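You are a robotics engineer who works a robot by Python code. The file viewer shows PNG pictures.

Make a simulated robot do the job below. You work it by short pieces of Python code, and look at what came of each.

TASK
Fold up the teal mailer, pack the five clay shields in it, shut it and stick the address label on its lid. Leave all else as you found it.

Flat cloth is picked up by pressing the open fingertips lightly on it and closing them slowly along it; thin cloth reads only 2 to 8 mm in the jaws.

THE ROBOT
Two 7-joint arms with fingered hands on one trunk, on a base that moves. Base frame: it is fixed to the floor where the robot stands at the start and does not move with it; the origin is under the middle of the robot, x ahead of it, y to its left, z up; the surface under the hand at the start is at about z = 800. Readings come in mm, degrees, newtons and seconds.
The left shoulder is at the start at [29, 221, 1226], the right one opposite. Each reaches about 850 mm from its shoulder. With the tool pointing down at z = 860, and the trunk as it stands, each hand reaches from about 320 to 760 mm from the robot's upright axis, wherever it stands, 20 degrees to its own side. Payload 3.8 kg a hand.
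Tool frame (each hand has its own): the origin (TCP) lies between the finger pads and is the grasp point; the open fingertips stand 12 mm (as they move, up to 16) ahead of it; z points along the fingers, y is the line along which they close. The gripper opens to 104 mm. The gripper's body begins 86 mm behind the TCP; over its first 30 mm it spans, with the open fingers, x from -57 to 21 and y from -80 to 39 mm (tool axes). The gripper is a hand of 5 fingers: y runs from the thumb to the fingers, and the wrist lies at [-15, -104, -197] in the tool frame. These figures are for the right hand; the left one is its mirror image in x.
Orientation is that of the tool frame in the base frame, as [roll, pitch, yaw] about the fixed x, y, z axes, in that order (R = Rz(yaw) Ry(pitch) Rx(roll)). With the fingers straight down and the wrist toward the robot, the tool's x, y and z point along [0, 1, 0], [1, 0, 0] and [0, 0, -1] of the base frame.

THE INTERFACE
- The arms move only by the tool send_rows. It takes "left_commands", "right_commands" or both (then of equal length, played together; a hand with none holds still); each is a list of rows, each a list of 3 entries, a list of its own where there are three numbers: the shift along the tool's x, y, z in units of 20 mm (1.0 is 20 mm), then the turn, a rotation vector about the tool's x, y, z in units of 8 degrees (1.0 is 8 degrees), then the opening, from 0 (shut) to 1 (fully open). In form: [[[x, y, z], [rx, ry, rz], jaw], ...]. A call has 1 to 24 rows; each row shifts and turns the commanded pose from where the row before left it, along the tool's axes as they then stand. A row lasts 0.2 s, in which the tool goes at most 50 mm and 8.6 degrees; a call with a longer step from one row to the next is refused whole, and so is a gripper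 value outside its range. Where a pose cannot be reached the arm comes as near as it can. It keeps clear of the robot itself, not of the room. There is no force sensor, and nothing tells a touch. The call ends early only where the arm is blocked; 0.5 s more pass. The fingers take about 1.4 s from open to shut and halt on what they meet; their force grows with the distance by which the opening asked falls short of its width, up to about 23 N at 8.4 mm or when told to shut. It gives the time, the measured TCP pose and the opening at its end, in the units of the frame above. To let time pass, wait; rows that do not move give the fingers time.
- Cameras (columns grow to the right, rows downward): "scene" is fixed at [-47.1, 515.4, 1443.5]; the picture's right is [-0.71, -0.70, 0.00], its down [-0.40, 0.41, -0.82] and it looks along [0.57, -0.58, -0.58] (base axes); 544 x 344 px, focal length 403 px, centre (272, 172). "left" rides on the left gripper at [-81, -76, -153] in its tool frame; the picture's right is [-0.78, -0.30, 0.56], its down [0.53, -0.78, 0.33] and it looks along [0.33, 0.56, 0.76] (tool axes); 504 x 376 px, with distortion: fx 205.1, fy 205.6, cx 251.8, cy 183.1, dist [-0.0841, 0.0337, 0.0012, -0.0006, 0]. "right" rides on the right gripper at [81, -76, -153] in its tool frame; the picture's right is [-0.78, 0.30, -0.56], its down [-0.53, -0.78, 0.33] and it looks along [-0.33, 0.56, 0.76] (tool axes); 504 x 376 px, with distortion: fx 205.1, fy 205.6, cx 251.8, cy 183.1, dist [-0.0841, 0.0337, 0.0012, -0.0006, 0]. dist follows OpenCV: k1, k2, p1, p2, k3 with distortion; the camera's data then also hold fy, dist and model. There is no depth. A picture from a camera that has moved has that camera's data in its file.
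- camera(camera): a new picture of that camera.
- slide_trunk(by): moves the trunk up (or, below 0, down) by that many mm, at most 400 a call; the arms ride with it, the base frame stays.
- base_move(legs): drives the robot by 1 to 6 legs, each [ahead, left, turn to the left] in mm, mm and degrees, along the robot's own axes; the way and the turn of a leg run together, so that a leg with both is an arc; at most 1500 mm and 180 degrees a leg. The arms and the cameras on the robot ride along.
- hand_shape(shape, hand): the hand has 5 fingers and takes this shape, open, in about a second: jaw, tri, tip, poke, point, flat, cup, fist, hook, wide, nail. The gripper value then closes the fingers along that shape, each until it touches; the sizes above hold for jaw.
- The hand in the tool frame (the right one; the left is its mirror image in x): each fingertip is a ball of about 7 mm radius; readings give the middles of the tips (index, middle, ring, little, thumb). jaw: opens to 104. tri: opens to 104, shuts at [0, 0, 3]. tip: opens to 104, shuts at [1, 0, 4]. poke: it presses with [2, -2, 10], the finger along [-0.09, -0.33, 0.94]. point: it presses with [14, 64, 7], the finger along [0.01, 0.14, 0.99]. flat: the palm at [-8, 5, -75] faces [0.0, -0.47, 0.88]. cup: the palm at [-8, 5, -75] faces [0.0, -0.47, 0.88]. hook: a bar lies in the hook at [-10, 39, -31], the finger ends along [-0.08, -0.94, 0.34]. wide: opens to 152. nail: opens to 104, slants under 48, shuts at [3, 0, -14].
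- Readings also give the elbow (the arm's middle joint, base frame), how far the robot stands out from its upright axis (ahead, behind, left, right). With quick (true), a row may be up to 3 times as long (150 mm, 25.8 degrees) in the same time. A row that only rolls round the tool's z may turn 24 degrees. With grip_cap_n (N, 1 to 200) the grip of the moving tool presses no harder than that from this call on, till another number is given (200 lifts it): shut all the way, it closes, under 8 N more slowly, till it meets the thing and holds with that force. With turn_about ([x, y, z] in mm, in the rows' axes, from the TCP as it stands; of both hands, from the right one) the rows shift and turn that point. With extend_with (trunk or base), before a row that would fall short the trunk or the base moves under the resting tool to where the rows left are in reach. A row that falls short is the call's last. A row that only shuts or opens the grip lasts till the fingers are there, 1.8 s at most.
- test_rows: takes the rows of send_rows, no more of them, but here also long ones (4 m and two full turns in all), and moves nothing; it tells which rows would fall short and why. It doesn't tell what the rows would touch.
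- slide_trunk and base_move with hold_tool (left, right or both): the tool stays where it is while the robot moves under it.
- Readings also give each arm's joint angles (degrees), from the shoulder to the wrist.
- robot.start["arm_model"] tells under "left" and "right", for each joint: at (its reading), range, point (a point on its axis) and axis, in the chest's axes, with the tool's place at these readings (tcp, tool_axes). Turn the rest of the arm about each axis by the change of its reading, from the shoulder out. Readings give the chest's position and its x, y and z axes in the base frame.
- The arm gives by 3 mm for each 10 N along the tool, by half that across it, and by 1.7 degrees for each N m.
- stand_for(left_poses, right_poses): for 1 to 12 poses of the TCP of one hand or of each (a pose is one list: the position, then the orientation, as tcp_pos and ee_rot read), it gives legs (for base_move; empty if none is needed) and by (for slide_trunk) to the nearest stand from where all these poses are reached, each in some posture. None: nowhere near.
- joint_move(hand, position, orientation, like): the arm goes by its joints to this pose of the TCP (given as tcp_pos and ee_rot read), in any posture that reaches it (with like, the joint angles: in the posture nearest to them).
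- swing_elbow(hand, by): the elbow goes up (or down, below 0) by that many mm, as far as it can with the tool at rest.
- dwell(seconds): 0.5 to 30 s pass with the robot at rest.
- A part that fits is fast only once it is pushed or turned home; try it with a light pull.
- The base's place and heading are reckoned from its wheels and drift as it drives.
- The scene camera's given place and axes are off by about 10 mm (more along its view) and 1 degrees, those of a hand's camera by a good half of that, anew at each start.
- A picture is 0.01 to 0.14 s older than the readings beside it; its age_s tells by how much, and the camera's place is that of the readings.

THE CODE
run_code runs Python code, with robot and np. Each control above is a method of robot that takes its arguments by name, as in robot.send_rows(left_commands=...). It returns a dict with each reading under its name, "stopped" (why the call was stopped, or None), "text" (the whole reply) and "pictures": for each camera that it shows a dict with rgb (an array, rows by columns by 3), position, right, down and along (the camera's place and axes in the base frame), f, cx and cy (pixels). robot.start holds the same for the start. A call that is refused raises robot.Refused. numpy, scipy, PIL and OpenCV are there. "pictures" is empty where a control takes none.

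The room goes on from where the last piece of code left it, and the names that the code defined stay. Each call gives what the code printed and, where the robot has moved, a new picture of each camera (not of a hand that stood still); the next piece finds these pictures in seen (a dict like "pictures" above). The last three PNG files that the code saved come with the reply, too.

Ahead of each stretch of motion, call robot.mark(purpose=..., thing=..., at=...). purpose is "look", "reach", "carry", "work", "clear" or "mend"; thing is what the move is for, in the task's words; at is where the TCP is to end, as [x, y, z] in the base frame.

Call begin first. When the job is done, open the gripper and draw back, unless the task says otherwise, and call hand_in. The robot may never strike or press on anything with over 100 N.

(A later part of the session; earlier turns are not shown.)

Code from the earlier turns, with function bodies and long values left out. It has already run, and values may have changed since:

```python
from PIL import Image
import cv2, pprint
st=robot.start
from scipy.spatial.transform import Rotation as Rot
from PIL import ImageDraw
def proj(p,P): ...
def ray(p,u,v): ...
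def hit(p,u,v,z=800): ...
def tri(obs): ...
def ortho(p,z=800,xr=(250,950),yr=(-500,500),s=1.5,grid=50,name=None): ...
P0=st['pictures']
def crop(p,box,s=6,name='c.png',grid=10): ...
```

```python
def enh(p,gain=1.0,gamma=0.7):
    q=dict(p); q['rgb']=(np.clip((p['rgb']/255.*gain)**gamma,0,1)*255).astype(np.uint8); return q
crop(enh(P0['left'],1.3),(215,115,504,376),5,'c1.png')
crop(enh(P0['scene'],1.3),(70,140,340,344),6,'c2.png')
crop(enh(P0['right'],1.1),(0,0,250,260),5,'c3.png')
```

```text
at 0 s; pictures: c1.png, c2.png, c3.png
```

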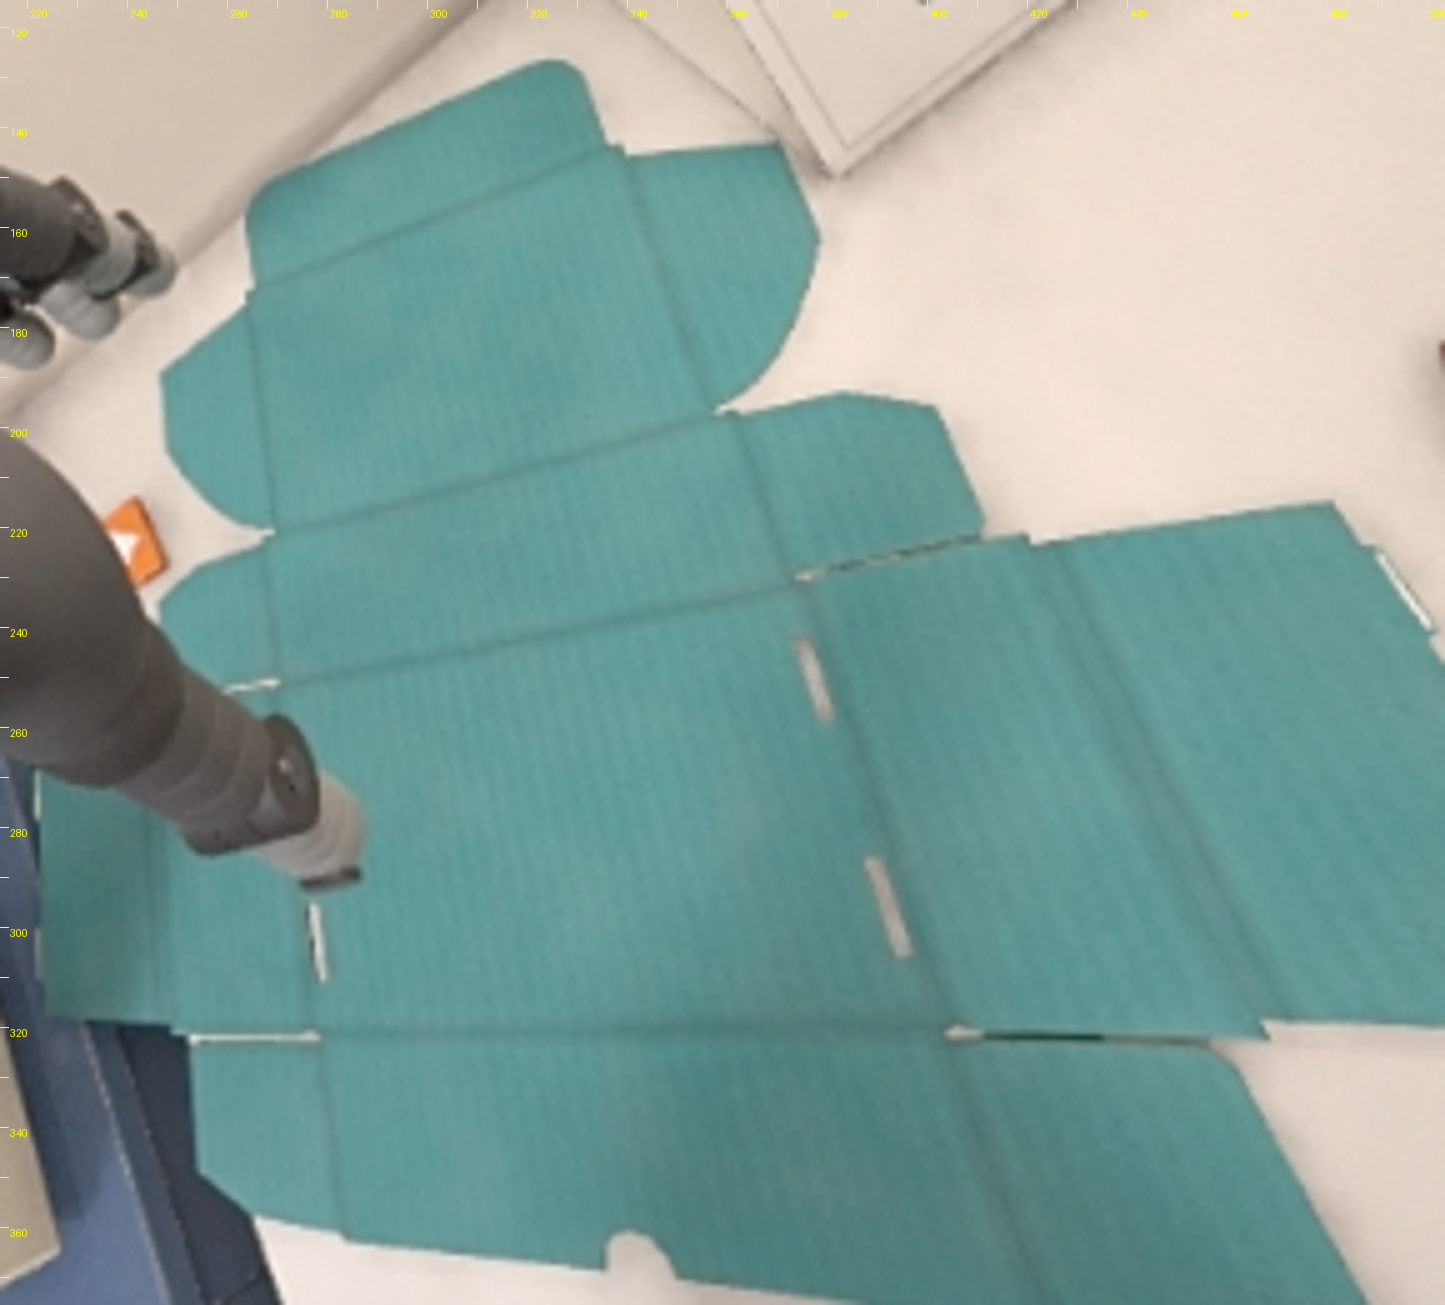

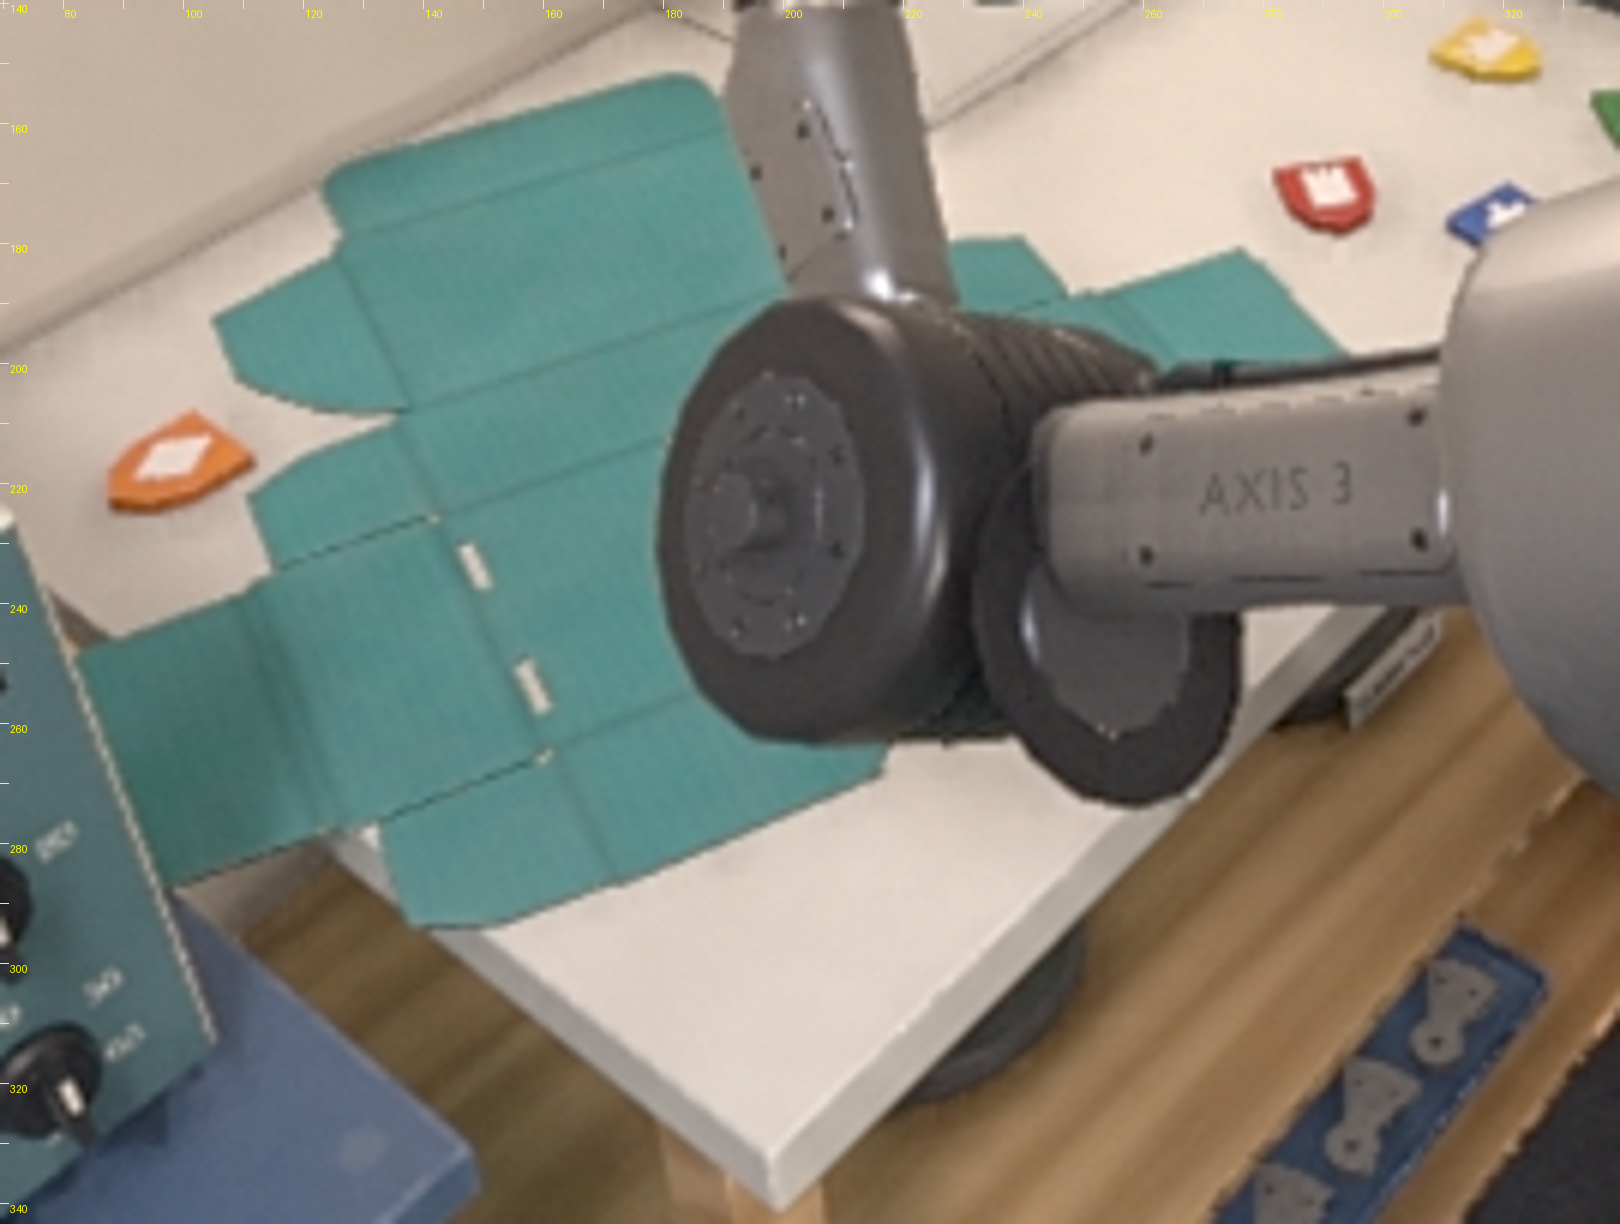

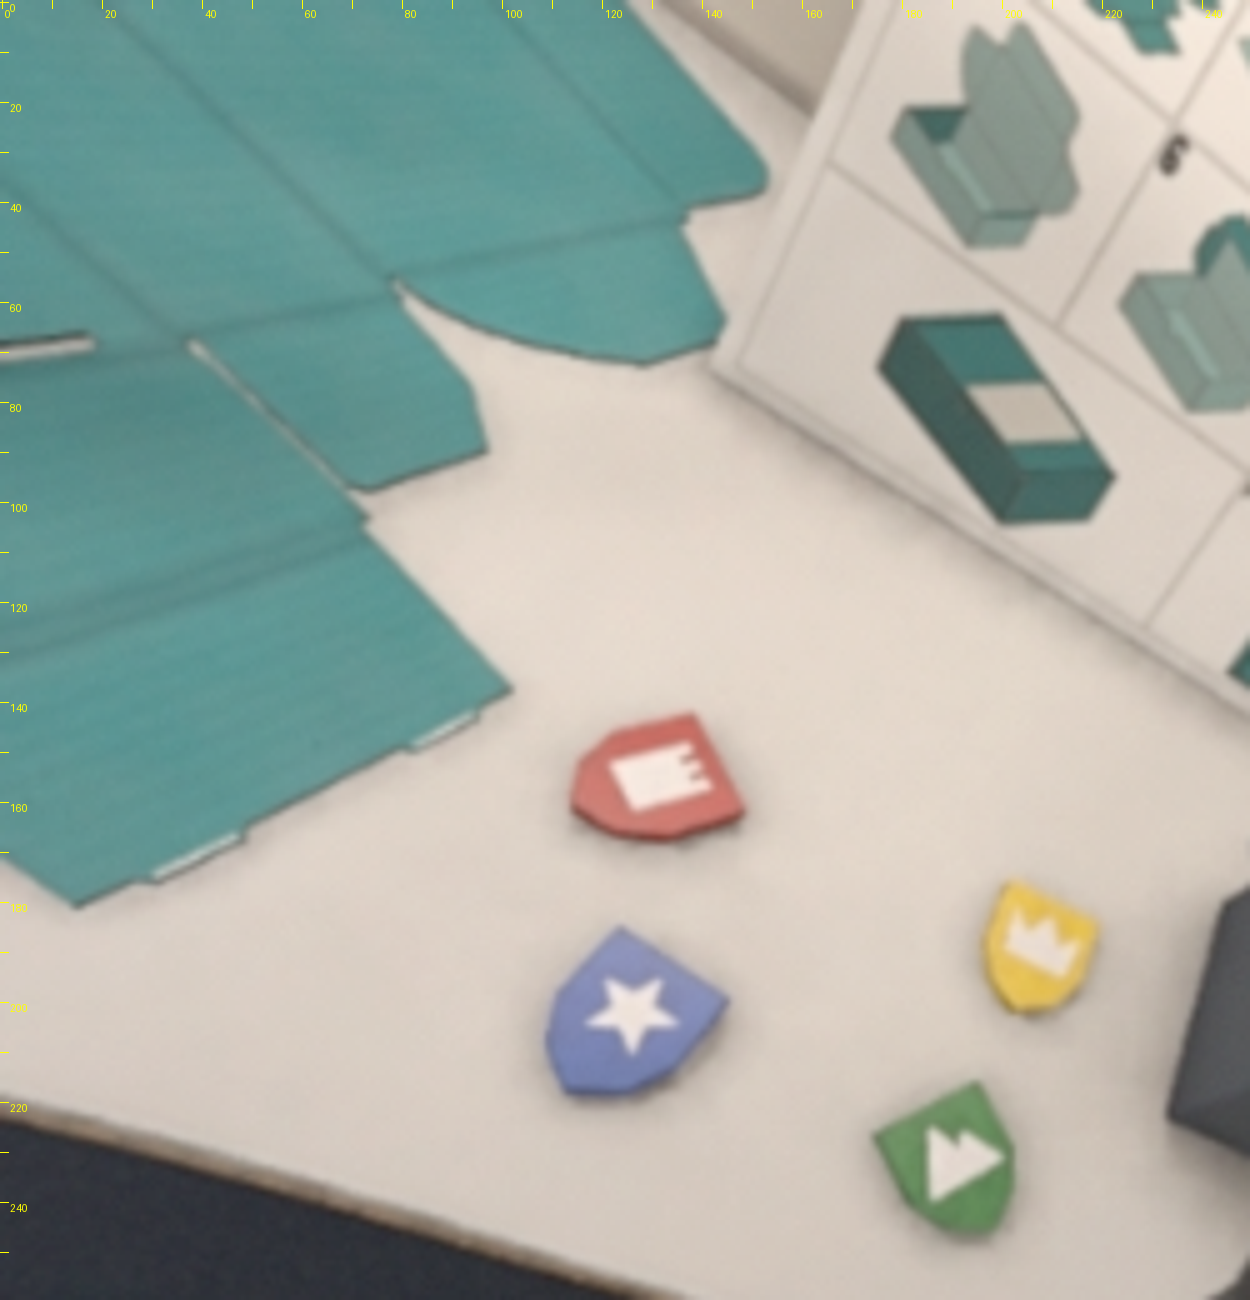

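```python
from scipy.optimize import least_squares
def cp(box,s,d): return {k:(box[0]+c[0]/s-.5,box[1]+c[1]/s-.5) for k,c in d.items()}
fL=cp((215,115),5,dict(A=(624,146),B=(780,142),C=(820,238),D=(715,412),E=(935,406),F=(845,392),G=(795,578),H=(1028,535),I=(1332,502),J1=(803,637),J2=(827,720),K1=(874,857),K2=(904,957),L=(161,374),M=(247,292),N=(274,531),O=(279,682),P=(159,607),Q2=(322,981),R=(320,1037),S=(45,1015),T=(197,1172),U=(345,1238),V=(605,1270),V2=(677,1277),W=(838,178),X=(946,1032),Y1=(137,497),Y2=(168,568)))
fS=cp((70,140),6,dict(E=(1022,236),I=(1240,248),L=(213,318),M=(335,243),N=(408,411),O=(438,518),P=(247,497),Q1=(523,660),Q2=(545,712),R=(552,754),T=(413,927),U=(620,884),V=(884,772),Y1=(193,411),Y2=(256,458),H=(1090,290),r1=(1273,168),r2=(1360,157),b1=(1448,222),b2=(1508,183)))
fR=cp((0,0),5,dict(A=(690,212),B=(727,320),C=(645,365),D=(393,281),E=(488,451),F=(470,385),G=(188,342),H=(371,518),I=(514,689),J1=(95,341),W=(708,368),r1=(694,713),r2=(746,812),b1=(621,927),b2=(730,999),Z=(76,908)))
for k in sorted(set(fL)|set(fS)|set(fR)):
    o=[(P0[c],*f[k]) for c,f in(('left',fL),('scene',fS),('right',fR)) if k in f]
    if len(o)>1:
        X,e=tri(o); print(k,X.round(1),np.round(e,1),[c for c,f in(('left',fL),('scene',fS),('right',fR)) if k in f])
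def pose(r,h): return np.array(r[h+'_tcp_pos'],float),Rot.from_euler('xyz',r[h+'_ee_rot'],degrees=True).as_matrix()
def tips(r,h):
    p,R=pose(r,h); return p+np.array(r[h+'_fingertips'])@R.T
def overlay(p,pts,box,s,name,rad=7):
    im=crop(enh(p,1.2),box,s,None); d=ImageDraw.Draw(im)
    for X in pts:
        u,v=proj(p,X); 
        if np.isnan(u): continue
        r=rad*p['f']/((X-p['position'])@p['along'])*s
        c=((u-box[0]+.5)*s,(v-box[1]+.5)*s); d.ellipse([c[0]-r,c[1]-r,c[0]+r,c[1]+r],outline=(255,0,0))
    if name: im.save(name)
    return im
a=overlay(P0['left'],tips(st,'left'),(170,130,310,310),6,None); b=overlay(P0['right'],tips(st,'right'),(190,130,330,310),6,None)
im=Image.new('RGB',(1680,1080)); im.paste(a,(0,0)); im.paste(b,(840,0)); im.save('c1.png')
overlay(P0['scene'],list(tips(st,'left'))+list(tips(st,'right')),(130,40,400,130),6,'c2.png')
```

```text
A [764.5  -7.  818.5] [4. 4.] ['left', 'right']
B [724.3 -51.  821.9] [5.3 5.3] ['left', 'right']
C [687.2 -41.5 811.5] [5.3 5.3] ['left', 'right']
D [648.5  24.8 813.6] [5.9 5.9] ['left', 'right']
E [611.3 -35.7 817.1] [6.5 2.1 7.5] ['left', 'scene', 'right']
F [631.8 -14.4 812.2] [6.6 6.6] ['left', 'right']
G [584.1  34.3 812.9] [7. 7.] ['left', 'right']
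H [564.5 -32.1 815.5] [6.6 1.5 6.8] ['left', 'scene', 'right']
I [539.9 -96.9 815.5] [7.4 2.9 7.2] ['left', 'scene', 'right']
J1 [566.5  42.4 814.4] [6.8 6.8] ['left', 'right']
L [815.1 234.7 811.2] [3.3 3.3] ['left', 'scene']
M [824.9 172.6 813.2] [2.9 2.9] ['left', 'scene']
N [707.2 207.5 808.8] [2. 2.] ['left', 'scene']
O [645.6 231.6 806.7] [1.6 1.6] ['left', 'scene']
P [704.2 277.8 809.1] [3. 3.] ['left', 'scene']
Q2 [533.3 257.8 805.2] [0.7 0.7] ['left', 'scene']
R [515.7 266.6 804.4] [0.5 0.5] ['left', 'scene']
T [486.2 338.4 804. ] [0. 0.] ['left', 'scene']
U [454.  282.1 803.2] [0.4 0.4] ['left', 'scene']
V [429.  192.4 804.2] [1.1 1.1] ['left', 'scene']
W [701.5 -58.6 816.6] [5.4 5.4] ['left', 'right']
Y1 [760.3 269.7 813.3] [4.1 4.1] ['left', 'scene']
Y2 [718.3 265.4 812.1] [3.5 3.5] ['left', 'scene']
b1 [ 478.4 -167.   826.4] [0.3 0.3] ['scene', 'right']
b2 [ 475.1 -205.1  829.4] [0.4 0.4] ['scene', 'right']
r1 [ 556.5 -141.7  827.9] [2.4 2.4] ['scene', 'right']
r2 [ 534.2 -174.6  829. ] [1.8 1.8] ['scene', 'right']
at 0 s; pictures: c1.png, c2.png
```

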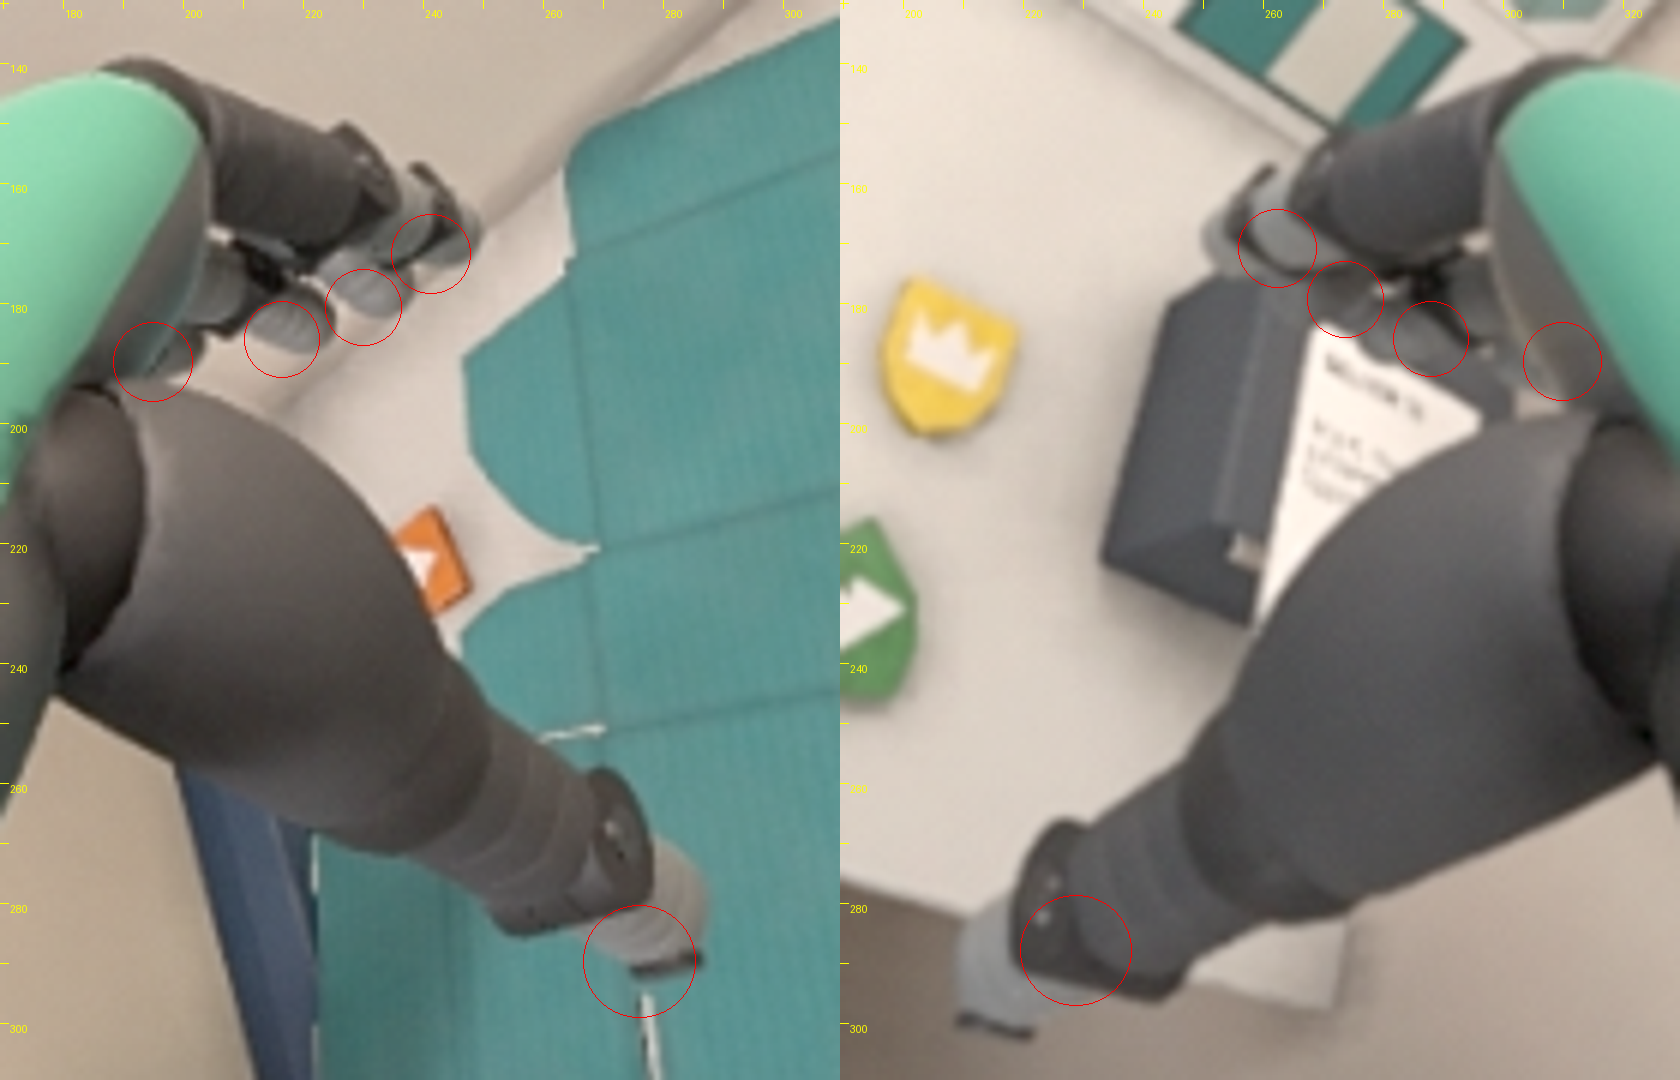

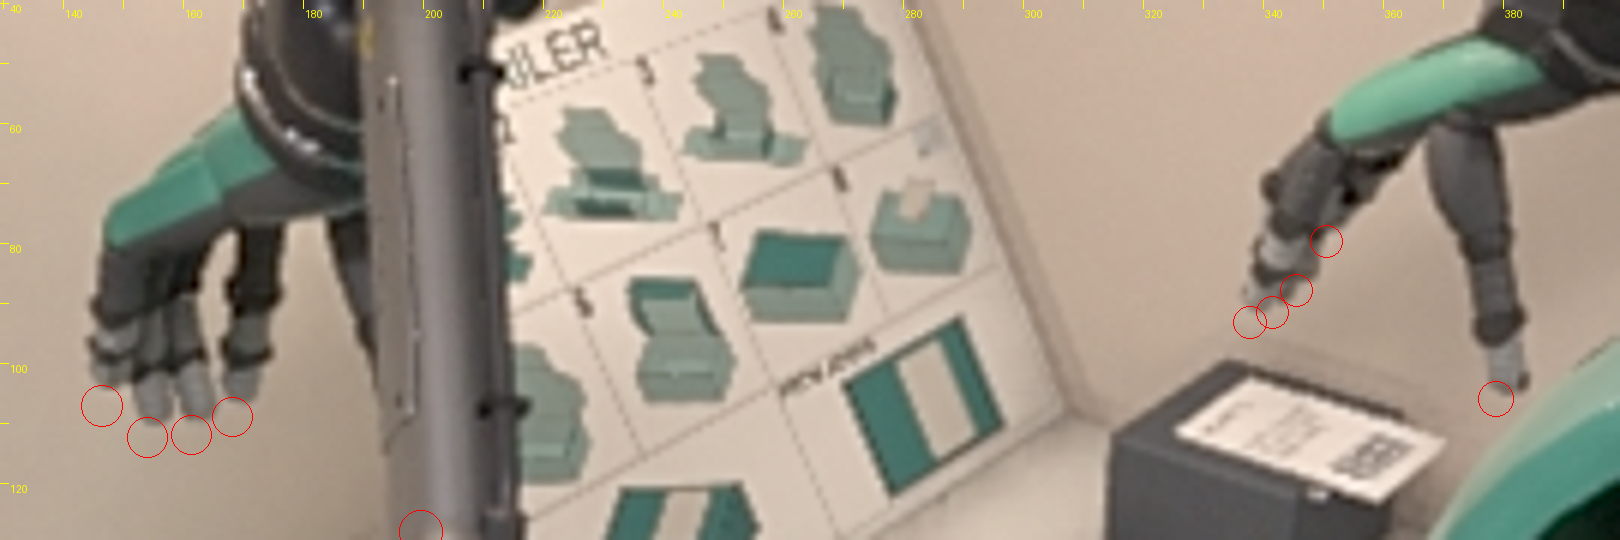

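```python
CAL={c:np.zeros(6) for c in('left','right','scene')}
def fix(p,c,cal=None):
    cal=CAL[c] if cal is None else cal
    B=np.stack([p['right'],p['down'],p['along']],1)
    U,_,Vt=np.linalg.svd(B);B=U@Vt
    B2=B@Rot.from_rotvec(np.radians(cal[3:])).as_matrix()
    q=dict(p); q['position']=p['position']+B@cal[:3]; q['right'],q['down'],q['along']=B2.T; return q
VIEWS={'L0':('left',P0['left']),'R0':('right',P0['right']),'S0':('scene',P0['scene'])}
OBS=[]  # (view,key,u,v,sig)
for vn,f in(('L0',fL),('S0',fS),('R0',fR)):
    for k,(u,v) in f.items(): OBS.append((vn,k,u,v,0.5))
KN=[]   # (view,X,u,v,sig)
tl,tr=tips(st,'left'),tips(st,'right')
def addkn(vn,box,s,lst,sig):
    for X,c in lst: KN.append((vn,np.array(X),box[0]+c[0]/s-.5,box[1]+c[1]/s-.5,sig))
addkn('L0',(170,130),6,[(tl[0],(445,228)),(tl[1],(378,280)),(tl[2],(292,315)),(tl[4],(665,910))],2.0)
addkn('R0',(190,130),6,[(tr[0],(400,228)),(tr[4],(160,970))],2.0)
addkn('S0',(130,40),6,[(tl[3],(110,370)),(tl[2],(155,402)),(tl[1],(197,400)),(tl[0],(240,383)),(tr[0],(1258,298)),(tr[4],(1506,372))],1.0)
FLAT={k:1.5 for k in 'D G J1 J2 K1 K2 N O Q1 Q2 R X W'.split()}
def BA(zprior=None,verbose=True):
    global ZT,PTS
    keys=sorted({o[1] for o in OBS}); keys=[k for k in keys if sum(o[1]==k for o in OBS)>1 or k in FLAT]
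    X0=[]
    for k in keys:
        o=[(fix(VIEWS[v][1],VIEWS[v][0]),u,w) for v,kk,u,w,s in OBS if kk==k]
        X0.append(tri(o)[0] if len(o)>1 else hit(*o[0],810))
    cs=['left','right','scene']; idx={k:i for i,k in enumerate(keys)}
    def res(x):
        cal={c:x[6*i:6*i+6] for i,c in enumerate(cs)}; z=x[18]; X=x[19:].reshape(-1,3)
        V={n:fix(p,c,cal[c]) for n,(c,p) in VIEWS.items()}
        r=[]
        for n in V:
            oo=[o for o in OBS if o[0]==n and o[1] in idx]
            if oo: r+=list(((proj(V[n],X[[idx[o[1]] for o in oo]])-np.array([o[2:4] for o in oo]))/np.array([o[4] for o in oo])[:,None]).ravel())
        for v,Xk,u,w,s in KN: r+=list((proj(V[v],Xk)-[u,w])/s)
        for k,s in FLAT.items():
            if k in idx: r.append((X[idx[k],2]-z)/s)
        for c in cs:
            sg=np.array([6,6,10,.6,.6,.6]) if c=='scene' else np.array([3.5,3.5,5,.4,.4,.4])
            r+=list(cal[c]/sg)
        if zprior: r.append((z-zprior[0])/zprior[1])
        return np.array(r)
    x0=np.concatenate([CAL[c] for c in cs]+[[810],np.ravel(X0)])
    s=least_squares(res,x0,loss='soft_l1',f_scale=2)
    for i,c in enumerate(cs): CAL[c]=s.x[6*i:6*i+6]
    ZT=s.x[18]; PTS={k:s.x[19+3*i:22+3*i] for k,i in idx.items()}
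    cov=np.linalg.inv(s.jac.T@s.jac)
    if verbose:
        print('cost',s.cost,'n',len(s.fun),'z',ZT,'+-',cov[18,18]**.5)
        for c in cs: print(c,CAL[c].round(2))
    return s
s=BA()
for k,v in PTS.items(): print(k,v.round(1))
```

```text
cost 13.245185268430468 n 179 z 799.6521998933765 +- 2.352797084012048
left [-1.93  4.28 -4.14 -0.1  -0.13  0.03]
right [ 7.22  1.47  7.43 -0.16  0.08 -0.22]
scene [-4.57  3.33  3.08 -0.47  0.09 -0.23]
A [776.8  -8.2 801.2]
B [733.3 -54.3 807. ]
C [694.6 -44.5 796.6]
D [654.5  24.3 798.8]
E [617.4 -37.2 798.7]
F [636.9 -16.4 798. ]
G [587.6  34.2 799.2]
H [568.2 -33.6 799. ]
I [ 543.1 -100.3  799. ]
J1 [569.5  42.8 800.1]
J2 [542.9  50.7 799.7]
K1 [502.   60.8 799.7]
K2 [475.2  68.8 799.7]
L [814.9 242.1 801.4]
M [827.  179.2 801.2]
N [705.4 214.8 799.5]
O [641.9 239.1 799.3]
P [701.  285.6 801.7]
Q1 [554.7 257.2 799.7]
Q2 [527.6 265.4 799.8]
R [509.8 274.2 799.7]
T [479.6 345.8 801.1]
U [447.5 289.5 799.9]
V [422.6 199.5 799.9]
W [710.  -62.2 800.7]
X [455.3  69.7 799.7]
Y1 [758.4 277.5 805. ]
Y2 [715.7 273.2 804.2]
b1 [ 488.7 -174.5  803.5]
b2 [ 485.5 -214.8  805.3]
r1 [ 568.8 -148.5  805.2]
r2 [ 546.5 -182.9  805.3]
at 0 s; pictures: none, as the robot has not moved
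```

```python
BOX=dict(c=(PTS['R']+PTS['X']+PTS['O']+PTS['G'])/4,a=-14.9)
BOX['c'][2]=0
def Rz(a): return Rot.from_euler('z',a,degrees=True).as_matrix()
def b2w(P,B=None):
    B=B or BOX; return np.asarray(P,float)@Rz(B['a']).T+B['c']
def w2b(P,B=None):
    B=B or BOX; return (np.asarray(P,float)-B['c'])@Rz(B['a'])
def orthob(p,z=800,xr=(-180,380),yr=(-300,300),s=2,grid=20,name=None,B=None,gain=1.2):
    xs=np.arange(xr[1],xr[0],-1/s); ys=np.arange(yr[1],yr[0],-1/s)
    X,Y=np.meshgrid(xs,ys,indexing='ij')
    uv=proj(p,b2w(np.stack([X,Y,np.full_like(X,z)],-1),B)).astype(np.float32)
    uv=np.nan_to_num(uv,nan=-100)
    im=Image.fromarray(cv2.remap(enh(p,gain)['rgb'],uv[...,0],uv[...,1],cv2.INTER_CUBIC))
    if grid:
        d=ImageDraw.Draw(im,'RGBA')
        for x in range(int(np.ceil(xr[0]/grid)*grid),int(xr[1])+1,grid):
            r=(xr[1]-x)*s; d.line([(0,r),(im.size[0],r)],fill=(255,255,0,45)); d.text((2,r),str(x),fill=(255,0,0,255))
        for y in range(int(np.ceil(yr[0]/grid)*grid),int(yr[1])+1,grid):
            c=(yr[1]-y)*s; d.line([(c,0),(c,im.size[1])],fill=(255,255,0,45)); d.text((c+2,2),str(y),fill=(255,0,0,255))
    if name: im.save(name)
    return im
print(BOX)
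for k,v in PTS.items(): print(k,w2b(v).round(1))
F0={c:fix(P0[c],c) for c in P0}
for c in F0: orthob(F0[c],799.7,s=2.4,name=f'o_{c}.png')
```

```text
{'c': array([548.60530725, 154.29731571,   0.        ]), 'a': -14.9}
A [262.3 -98.4 801.2]
B [ 232.2 -154.1  807. ]
C [ 192.2 -154.6  796.6]
D [135.8 -98.4 798.8]
E [ 115.7 -167.4  798.7]
F [ 129.2 -142.2  798. ]
G [  68.5 -106.1  799.2]
H [  67.3 -176.5  799. ]
I [  60.2 -247.5  799. ]
J1 [  48.9 -102.4  800.1]
J2 [  21.2 -101.6  799.7]
K1 [ -21.  -102.3  799.7]
K2 [ -48.9 -101.5  799.7]
L [234.8 153.3 801.4]
M [262.6  95.7 801.2]
N [135.9  98.8 799.5]
O [ 68.3 106.  799.3]
P [113.5 166.1 801.7]
Q1 [-20.6 101.  799.7]
Q2 [-48.9 102.  799.8]
R [-68.4 105.9 799.7]
T [-116.   167.3  801.1]
U [-132.5  104.7  799.9]
V [-133.4   11.3  799.9]
W [ 211.6 -167.7  800.7]
X [ -68.5 -105.8  799.7]
Y1 [171.1 173.  805. ]
Y2 [130.9 157.9 804.2]
b1 [  26.6 -333.1  803.5]
b2 [  34.  -372.9  805.3]
r1 [  97.3 -287.4  805.2]
r2 [  84.7 -326.4  805.3]
at 0 s; pictures: o_scene.png, o_right.png, o_left.png
```

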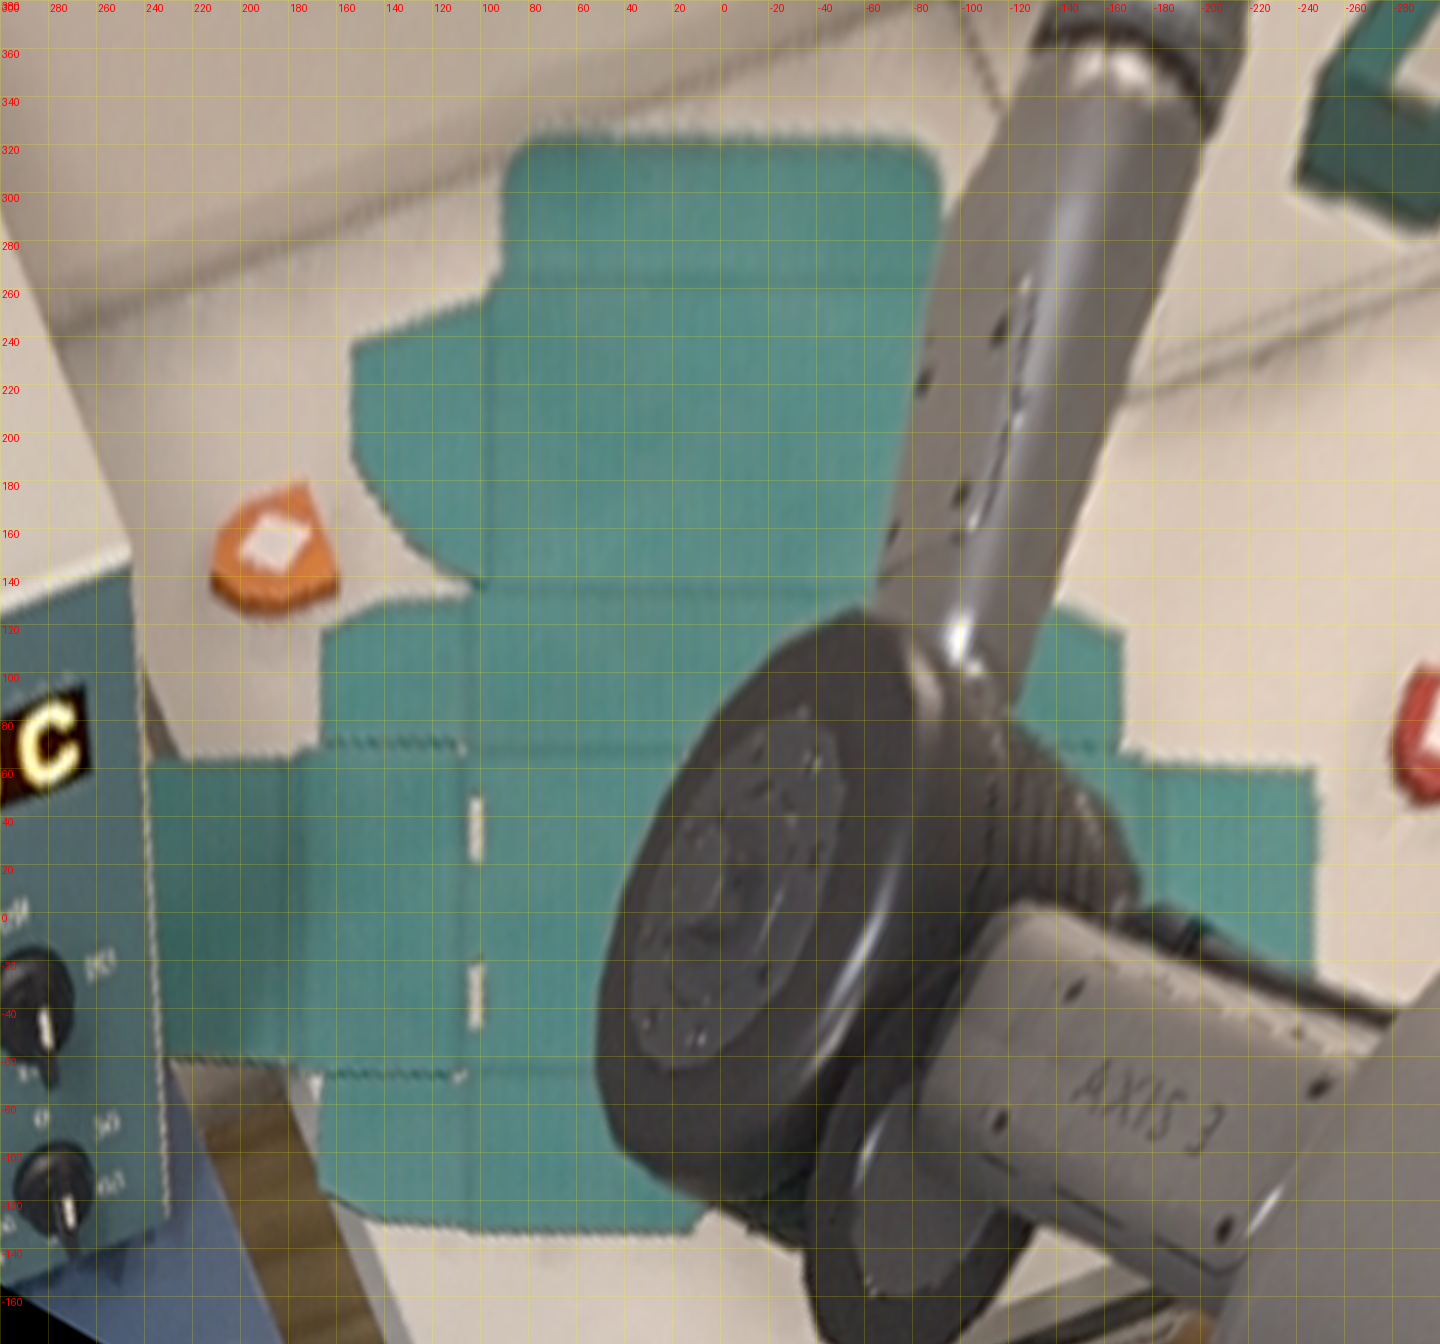

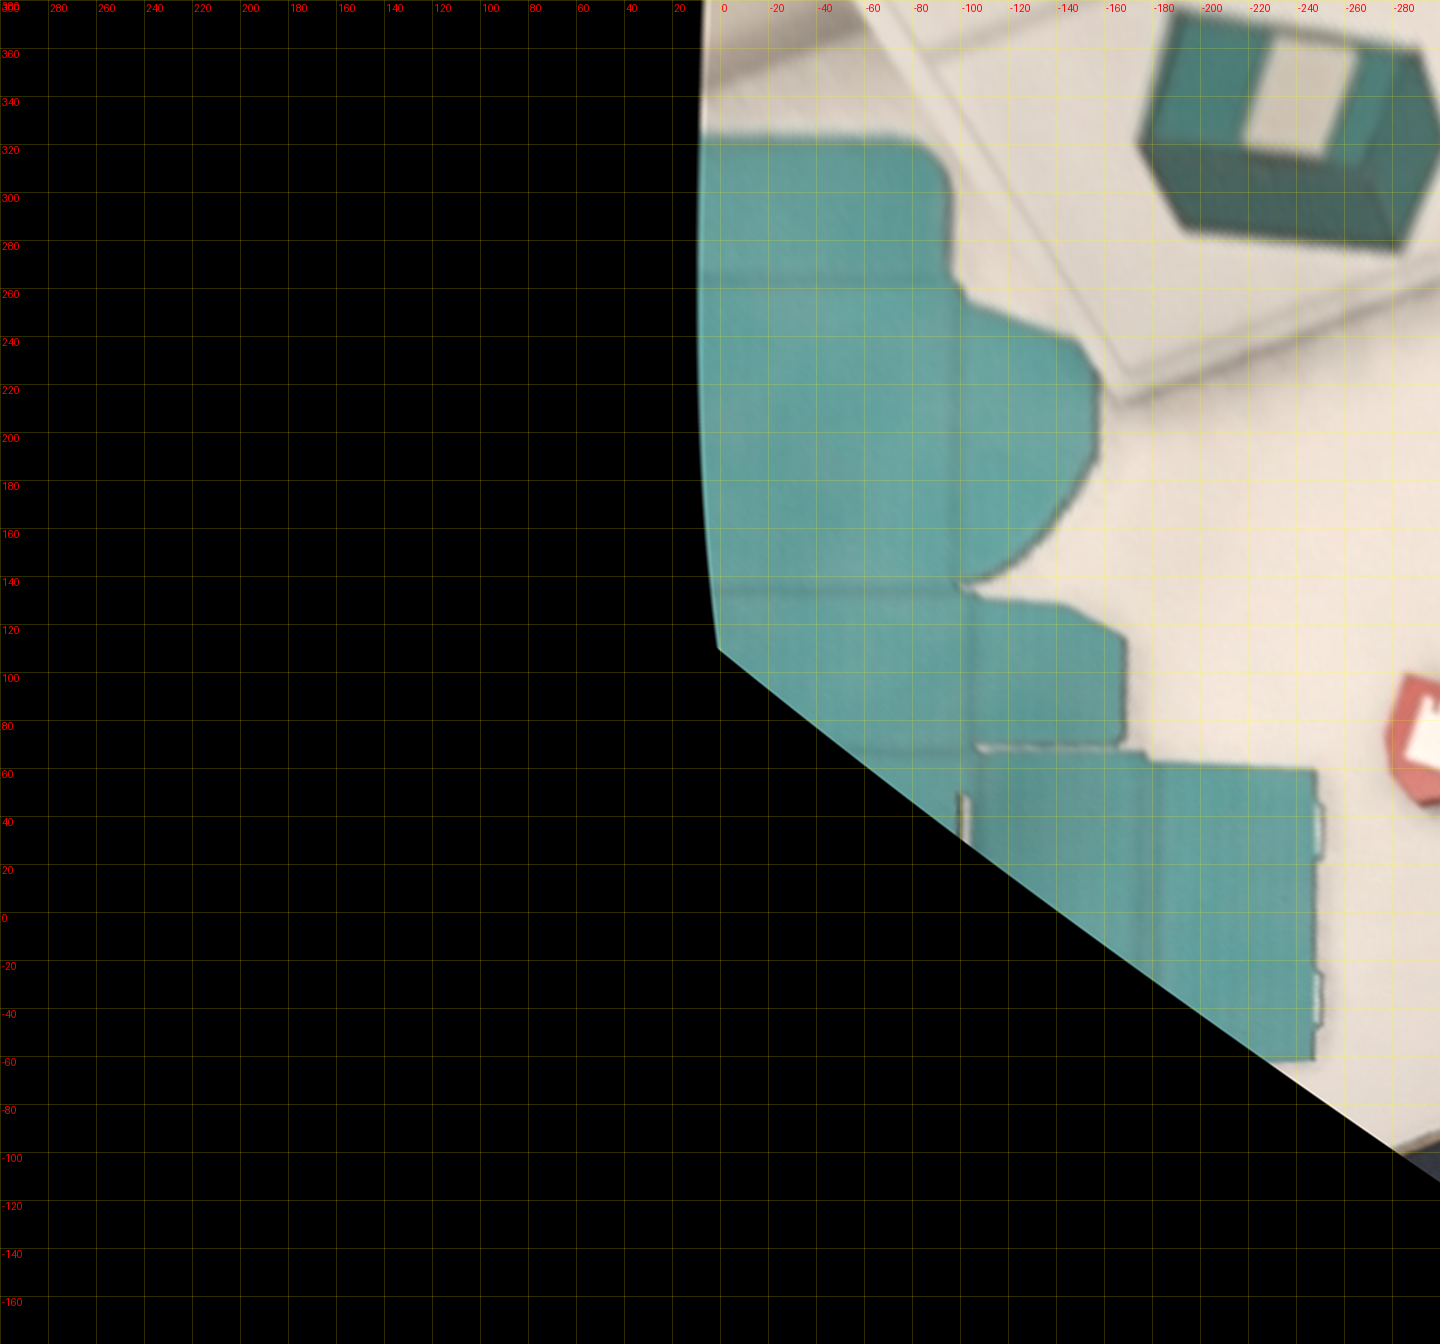

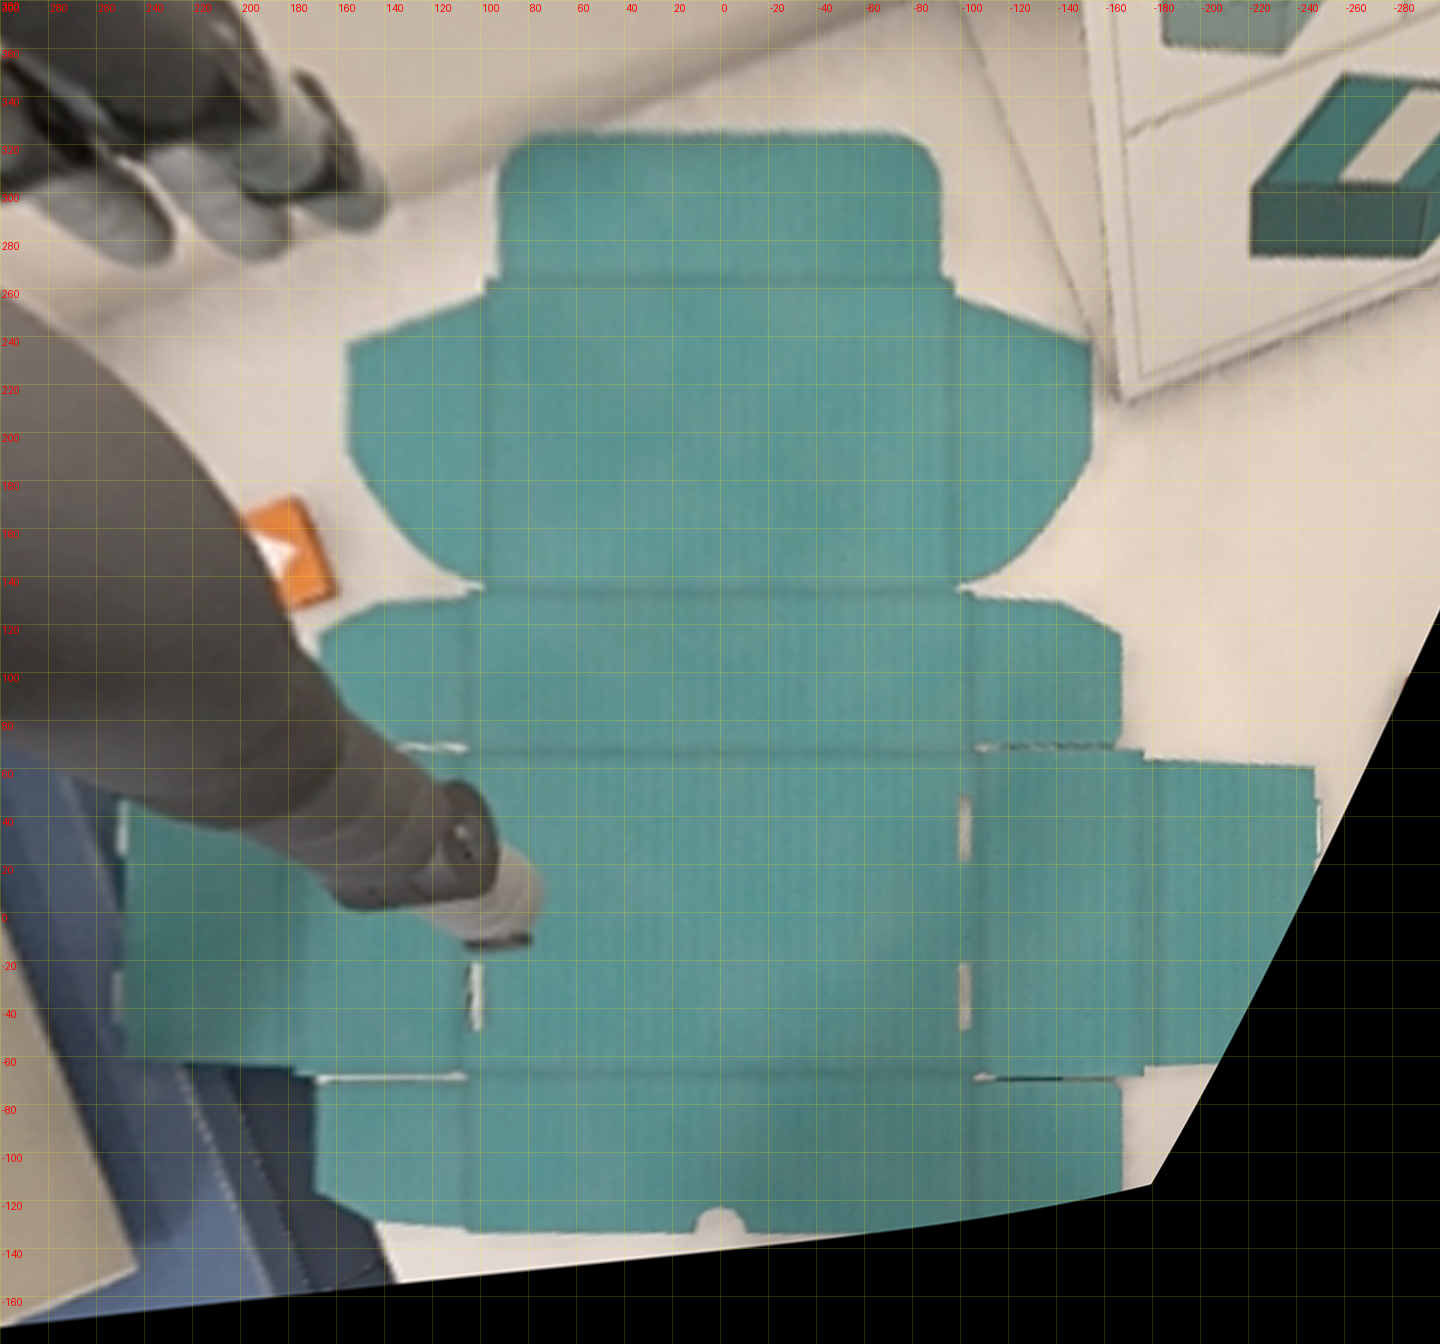

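```python
S,L,R_=F0['scene'],F0['left'],F0['right']
X,e=tri([(S,105.5,313),(L,226.3,365)]);print('oven bottom front right',X.round(),e)
# oven top front right: vertical over that
d=ray(S,71,227); t=((X-S['position'])[:2]@d[:2])/(d[:2]@d[:2]); Xt=S['position']+t*d; print('oven top',Xt.round())
print('oven top back dir',hit(S,0,171,Xt[2]).round(),'top left dir',hit(S,7,264,Xt[2]).round())
for n,(p,u,v,z) in dict(tblFL=(S,198,331,798),tblL=(S,125,279,798),tblBL=(S,54,208,798),tblF=(S,290,240,798),tblF2=(R_,0,219,798),tblFR=(R_,271,297,798),wall1=(S,177,141,798),wall2=(S,70,197,798),cardR=(S,307.5,108,798),
   dispA=(S,313,132,798),dispB=(S,342,143,798),dispC=(S,361,127,798),dispR1=(R_,233.5,222.5,798)).items(): print(n,hit(p,u,v,z).round())
for z in(0,150,300): print(z,[hit(R_,u,v,z).round() for u,v in((0,293),(40,305),(62,340),(50,375),(80,338))])
print('card top',tri([(S,274,24),(R_,373,75)]))
print('label',tri([(S,325,111.5),(R_,269.5,184)]),tri([(S,338,102),(R_,296.5,199.5)]))
ortho(R_,804,xr=(400,700),yr=(-500,-80),s=3,name='c1.png')
crop(enh(P0['right'],1.3),(195,255,265,315),14,'c2.png')
crop(enh(P0['left'],1.3),(205,135,265,195),14,'c3.png')
```

```text
oven bottom front right [470. 412. 818.] [0.629613228255257, 0.6296132282550956]
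oven top [ 470.  414. 1027.]
oven top back dir [ 698.  440. 1027.] top left dir [ 460.  504. 1027.]
tblFL [337. 312. 798.]
tblL [532. 344. 798.]
tblBL [850. 356. 798.]
tblF [372.  34. 798.]
tblF2 [381. -90. 798.]
tblFR [ 433. -520.  798.]
wall1 [900. -34. 798.]
wall2 [864. 311. 798.]
cardR [ 761. -485.  798.]
dispA [ 640. -369.  798.]
dispB [ 535. -380.  798.]
dispC [ 551. -503.  798.]
dispR1 [ 533. -381.  798.]
0 [array([194.,  23.,   0.]), array([ 186., -100.,    0.]), array([ 108., -236.,    0.]), array([  20., -272.,    0.]), array([ 123., -286.,    0.])]
150 [array([217.,  -9., 150.]), array([ 210., -116.,  150.]), array([ 142., -234.,  150.]), array([  66., -266.,  150.]), array([ 156., -278.,  150.])]
300 [array([240., -41., 300.]), array([ 235., -132.,  300.]), array([ 176., -233.,  300.]), array([ 111., -260.,  300.]), array([ 188., -271.,  300.])]
card top (array([ 905.30320914, -461.30850082, 1060.11808052]), [0.9829319585156754, 0.9829319585160761])
label (array([ 617.47480601, -394.33327367,  867.82222918]), [1.828587410896505, 1.8285874108966669]) (array([ 622.61678417, -466.97048157,  873.06800609]), [2.1441196984877626, 2.144119698487544])
at 0 s; pictures: c1.png, c2.png, c3.png
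```

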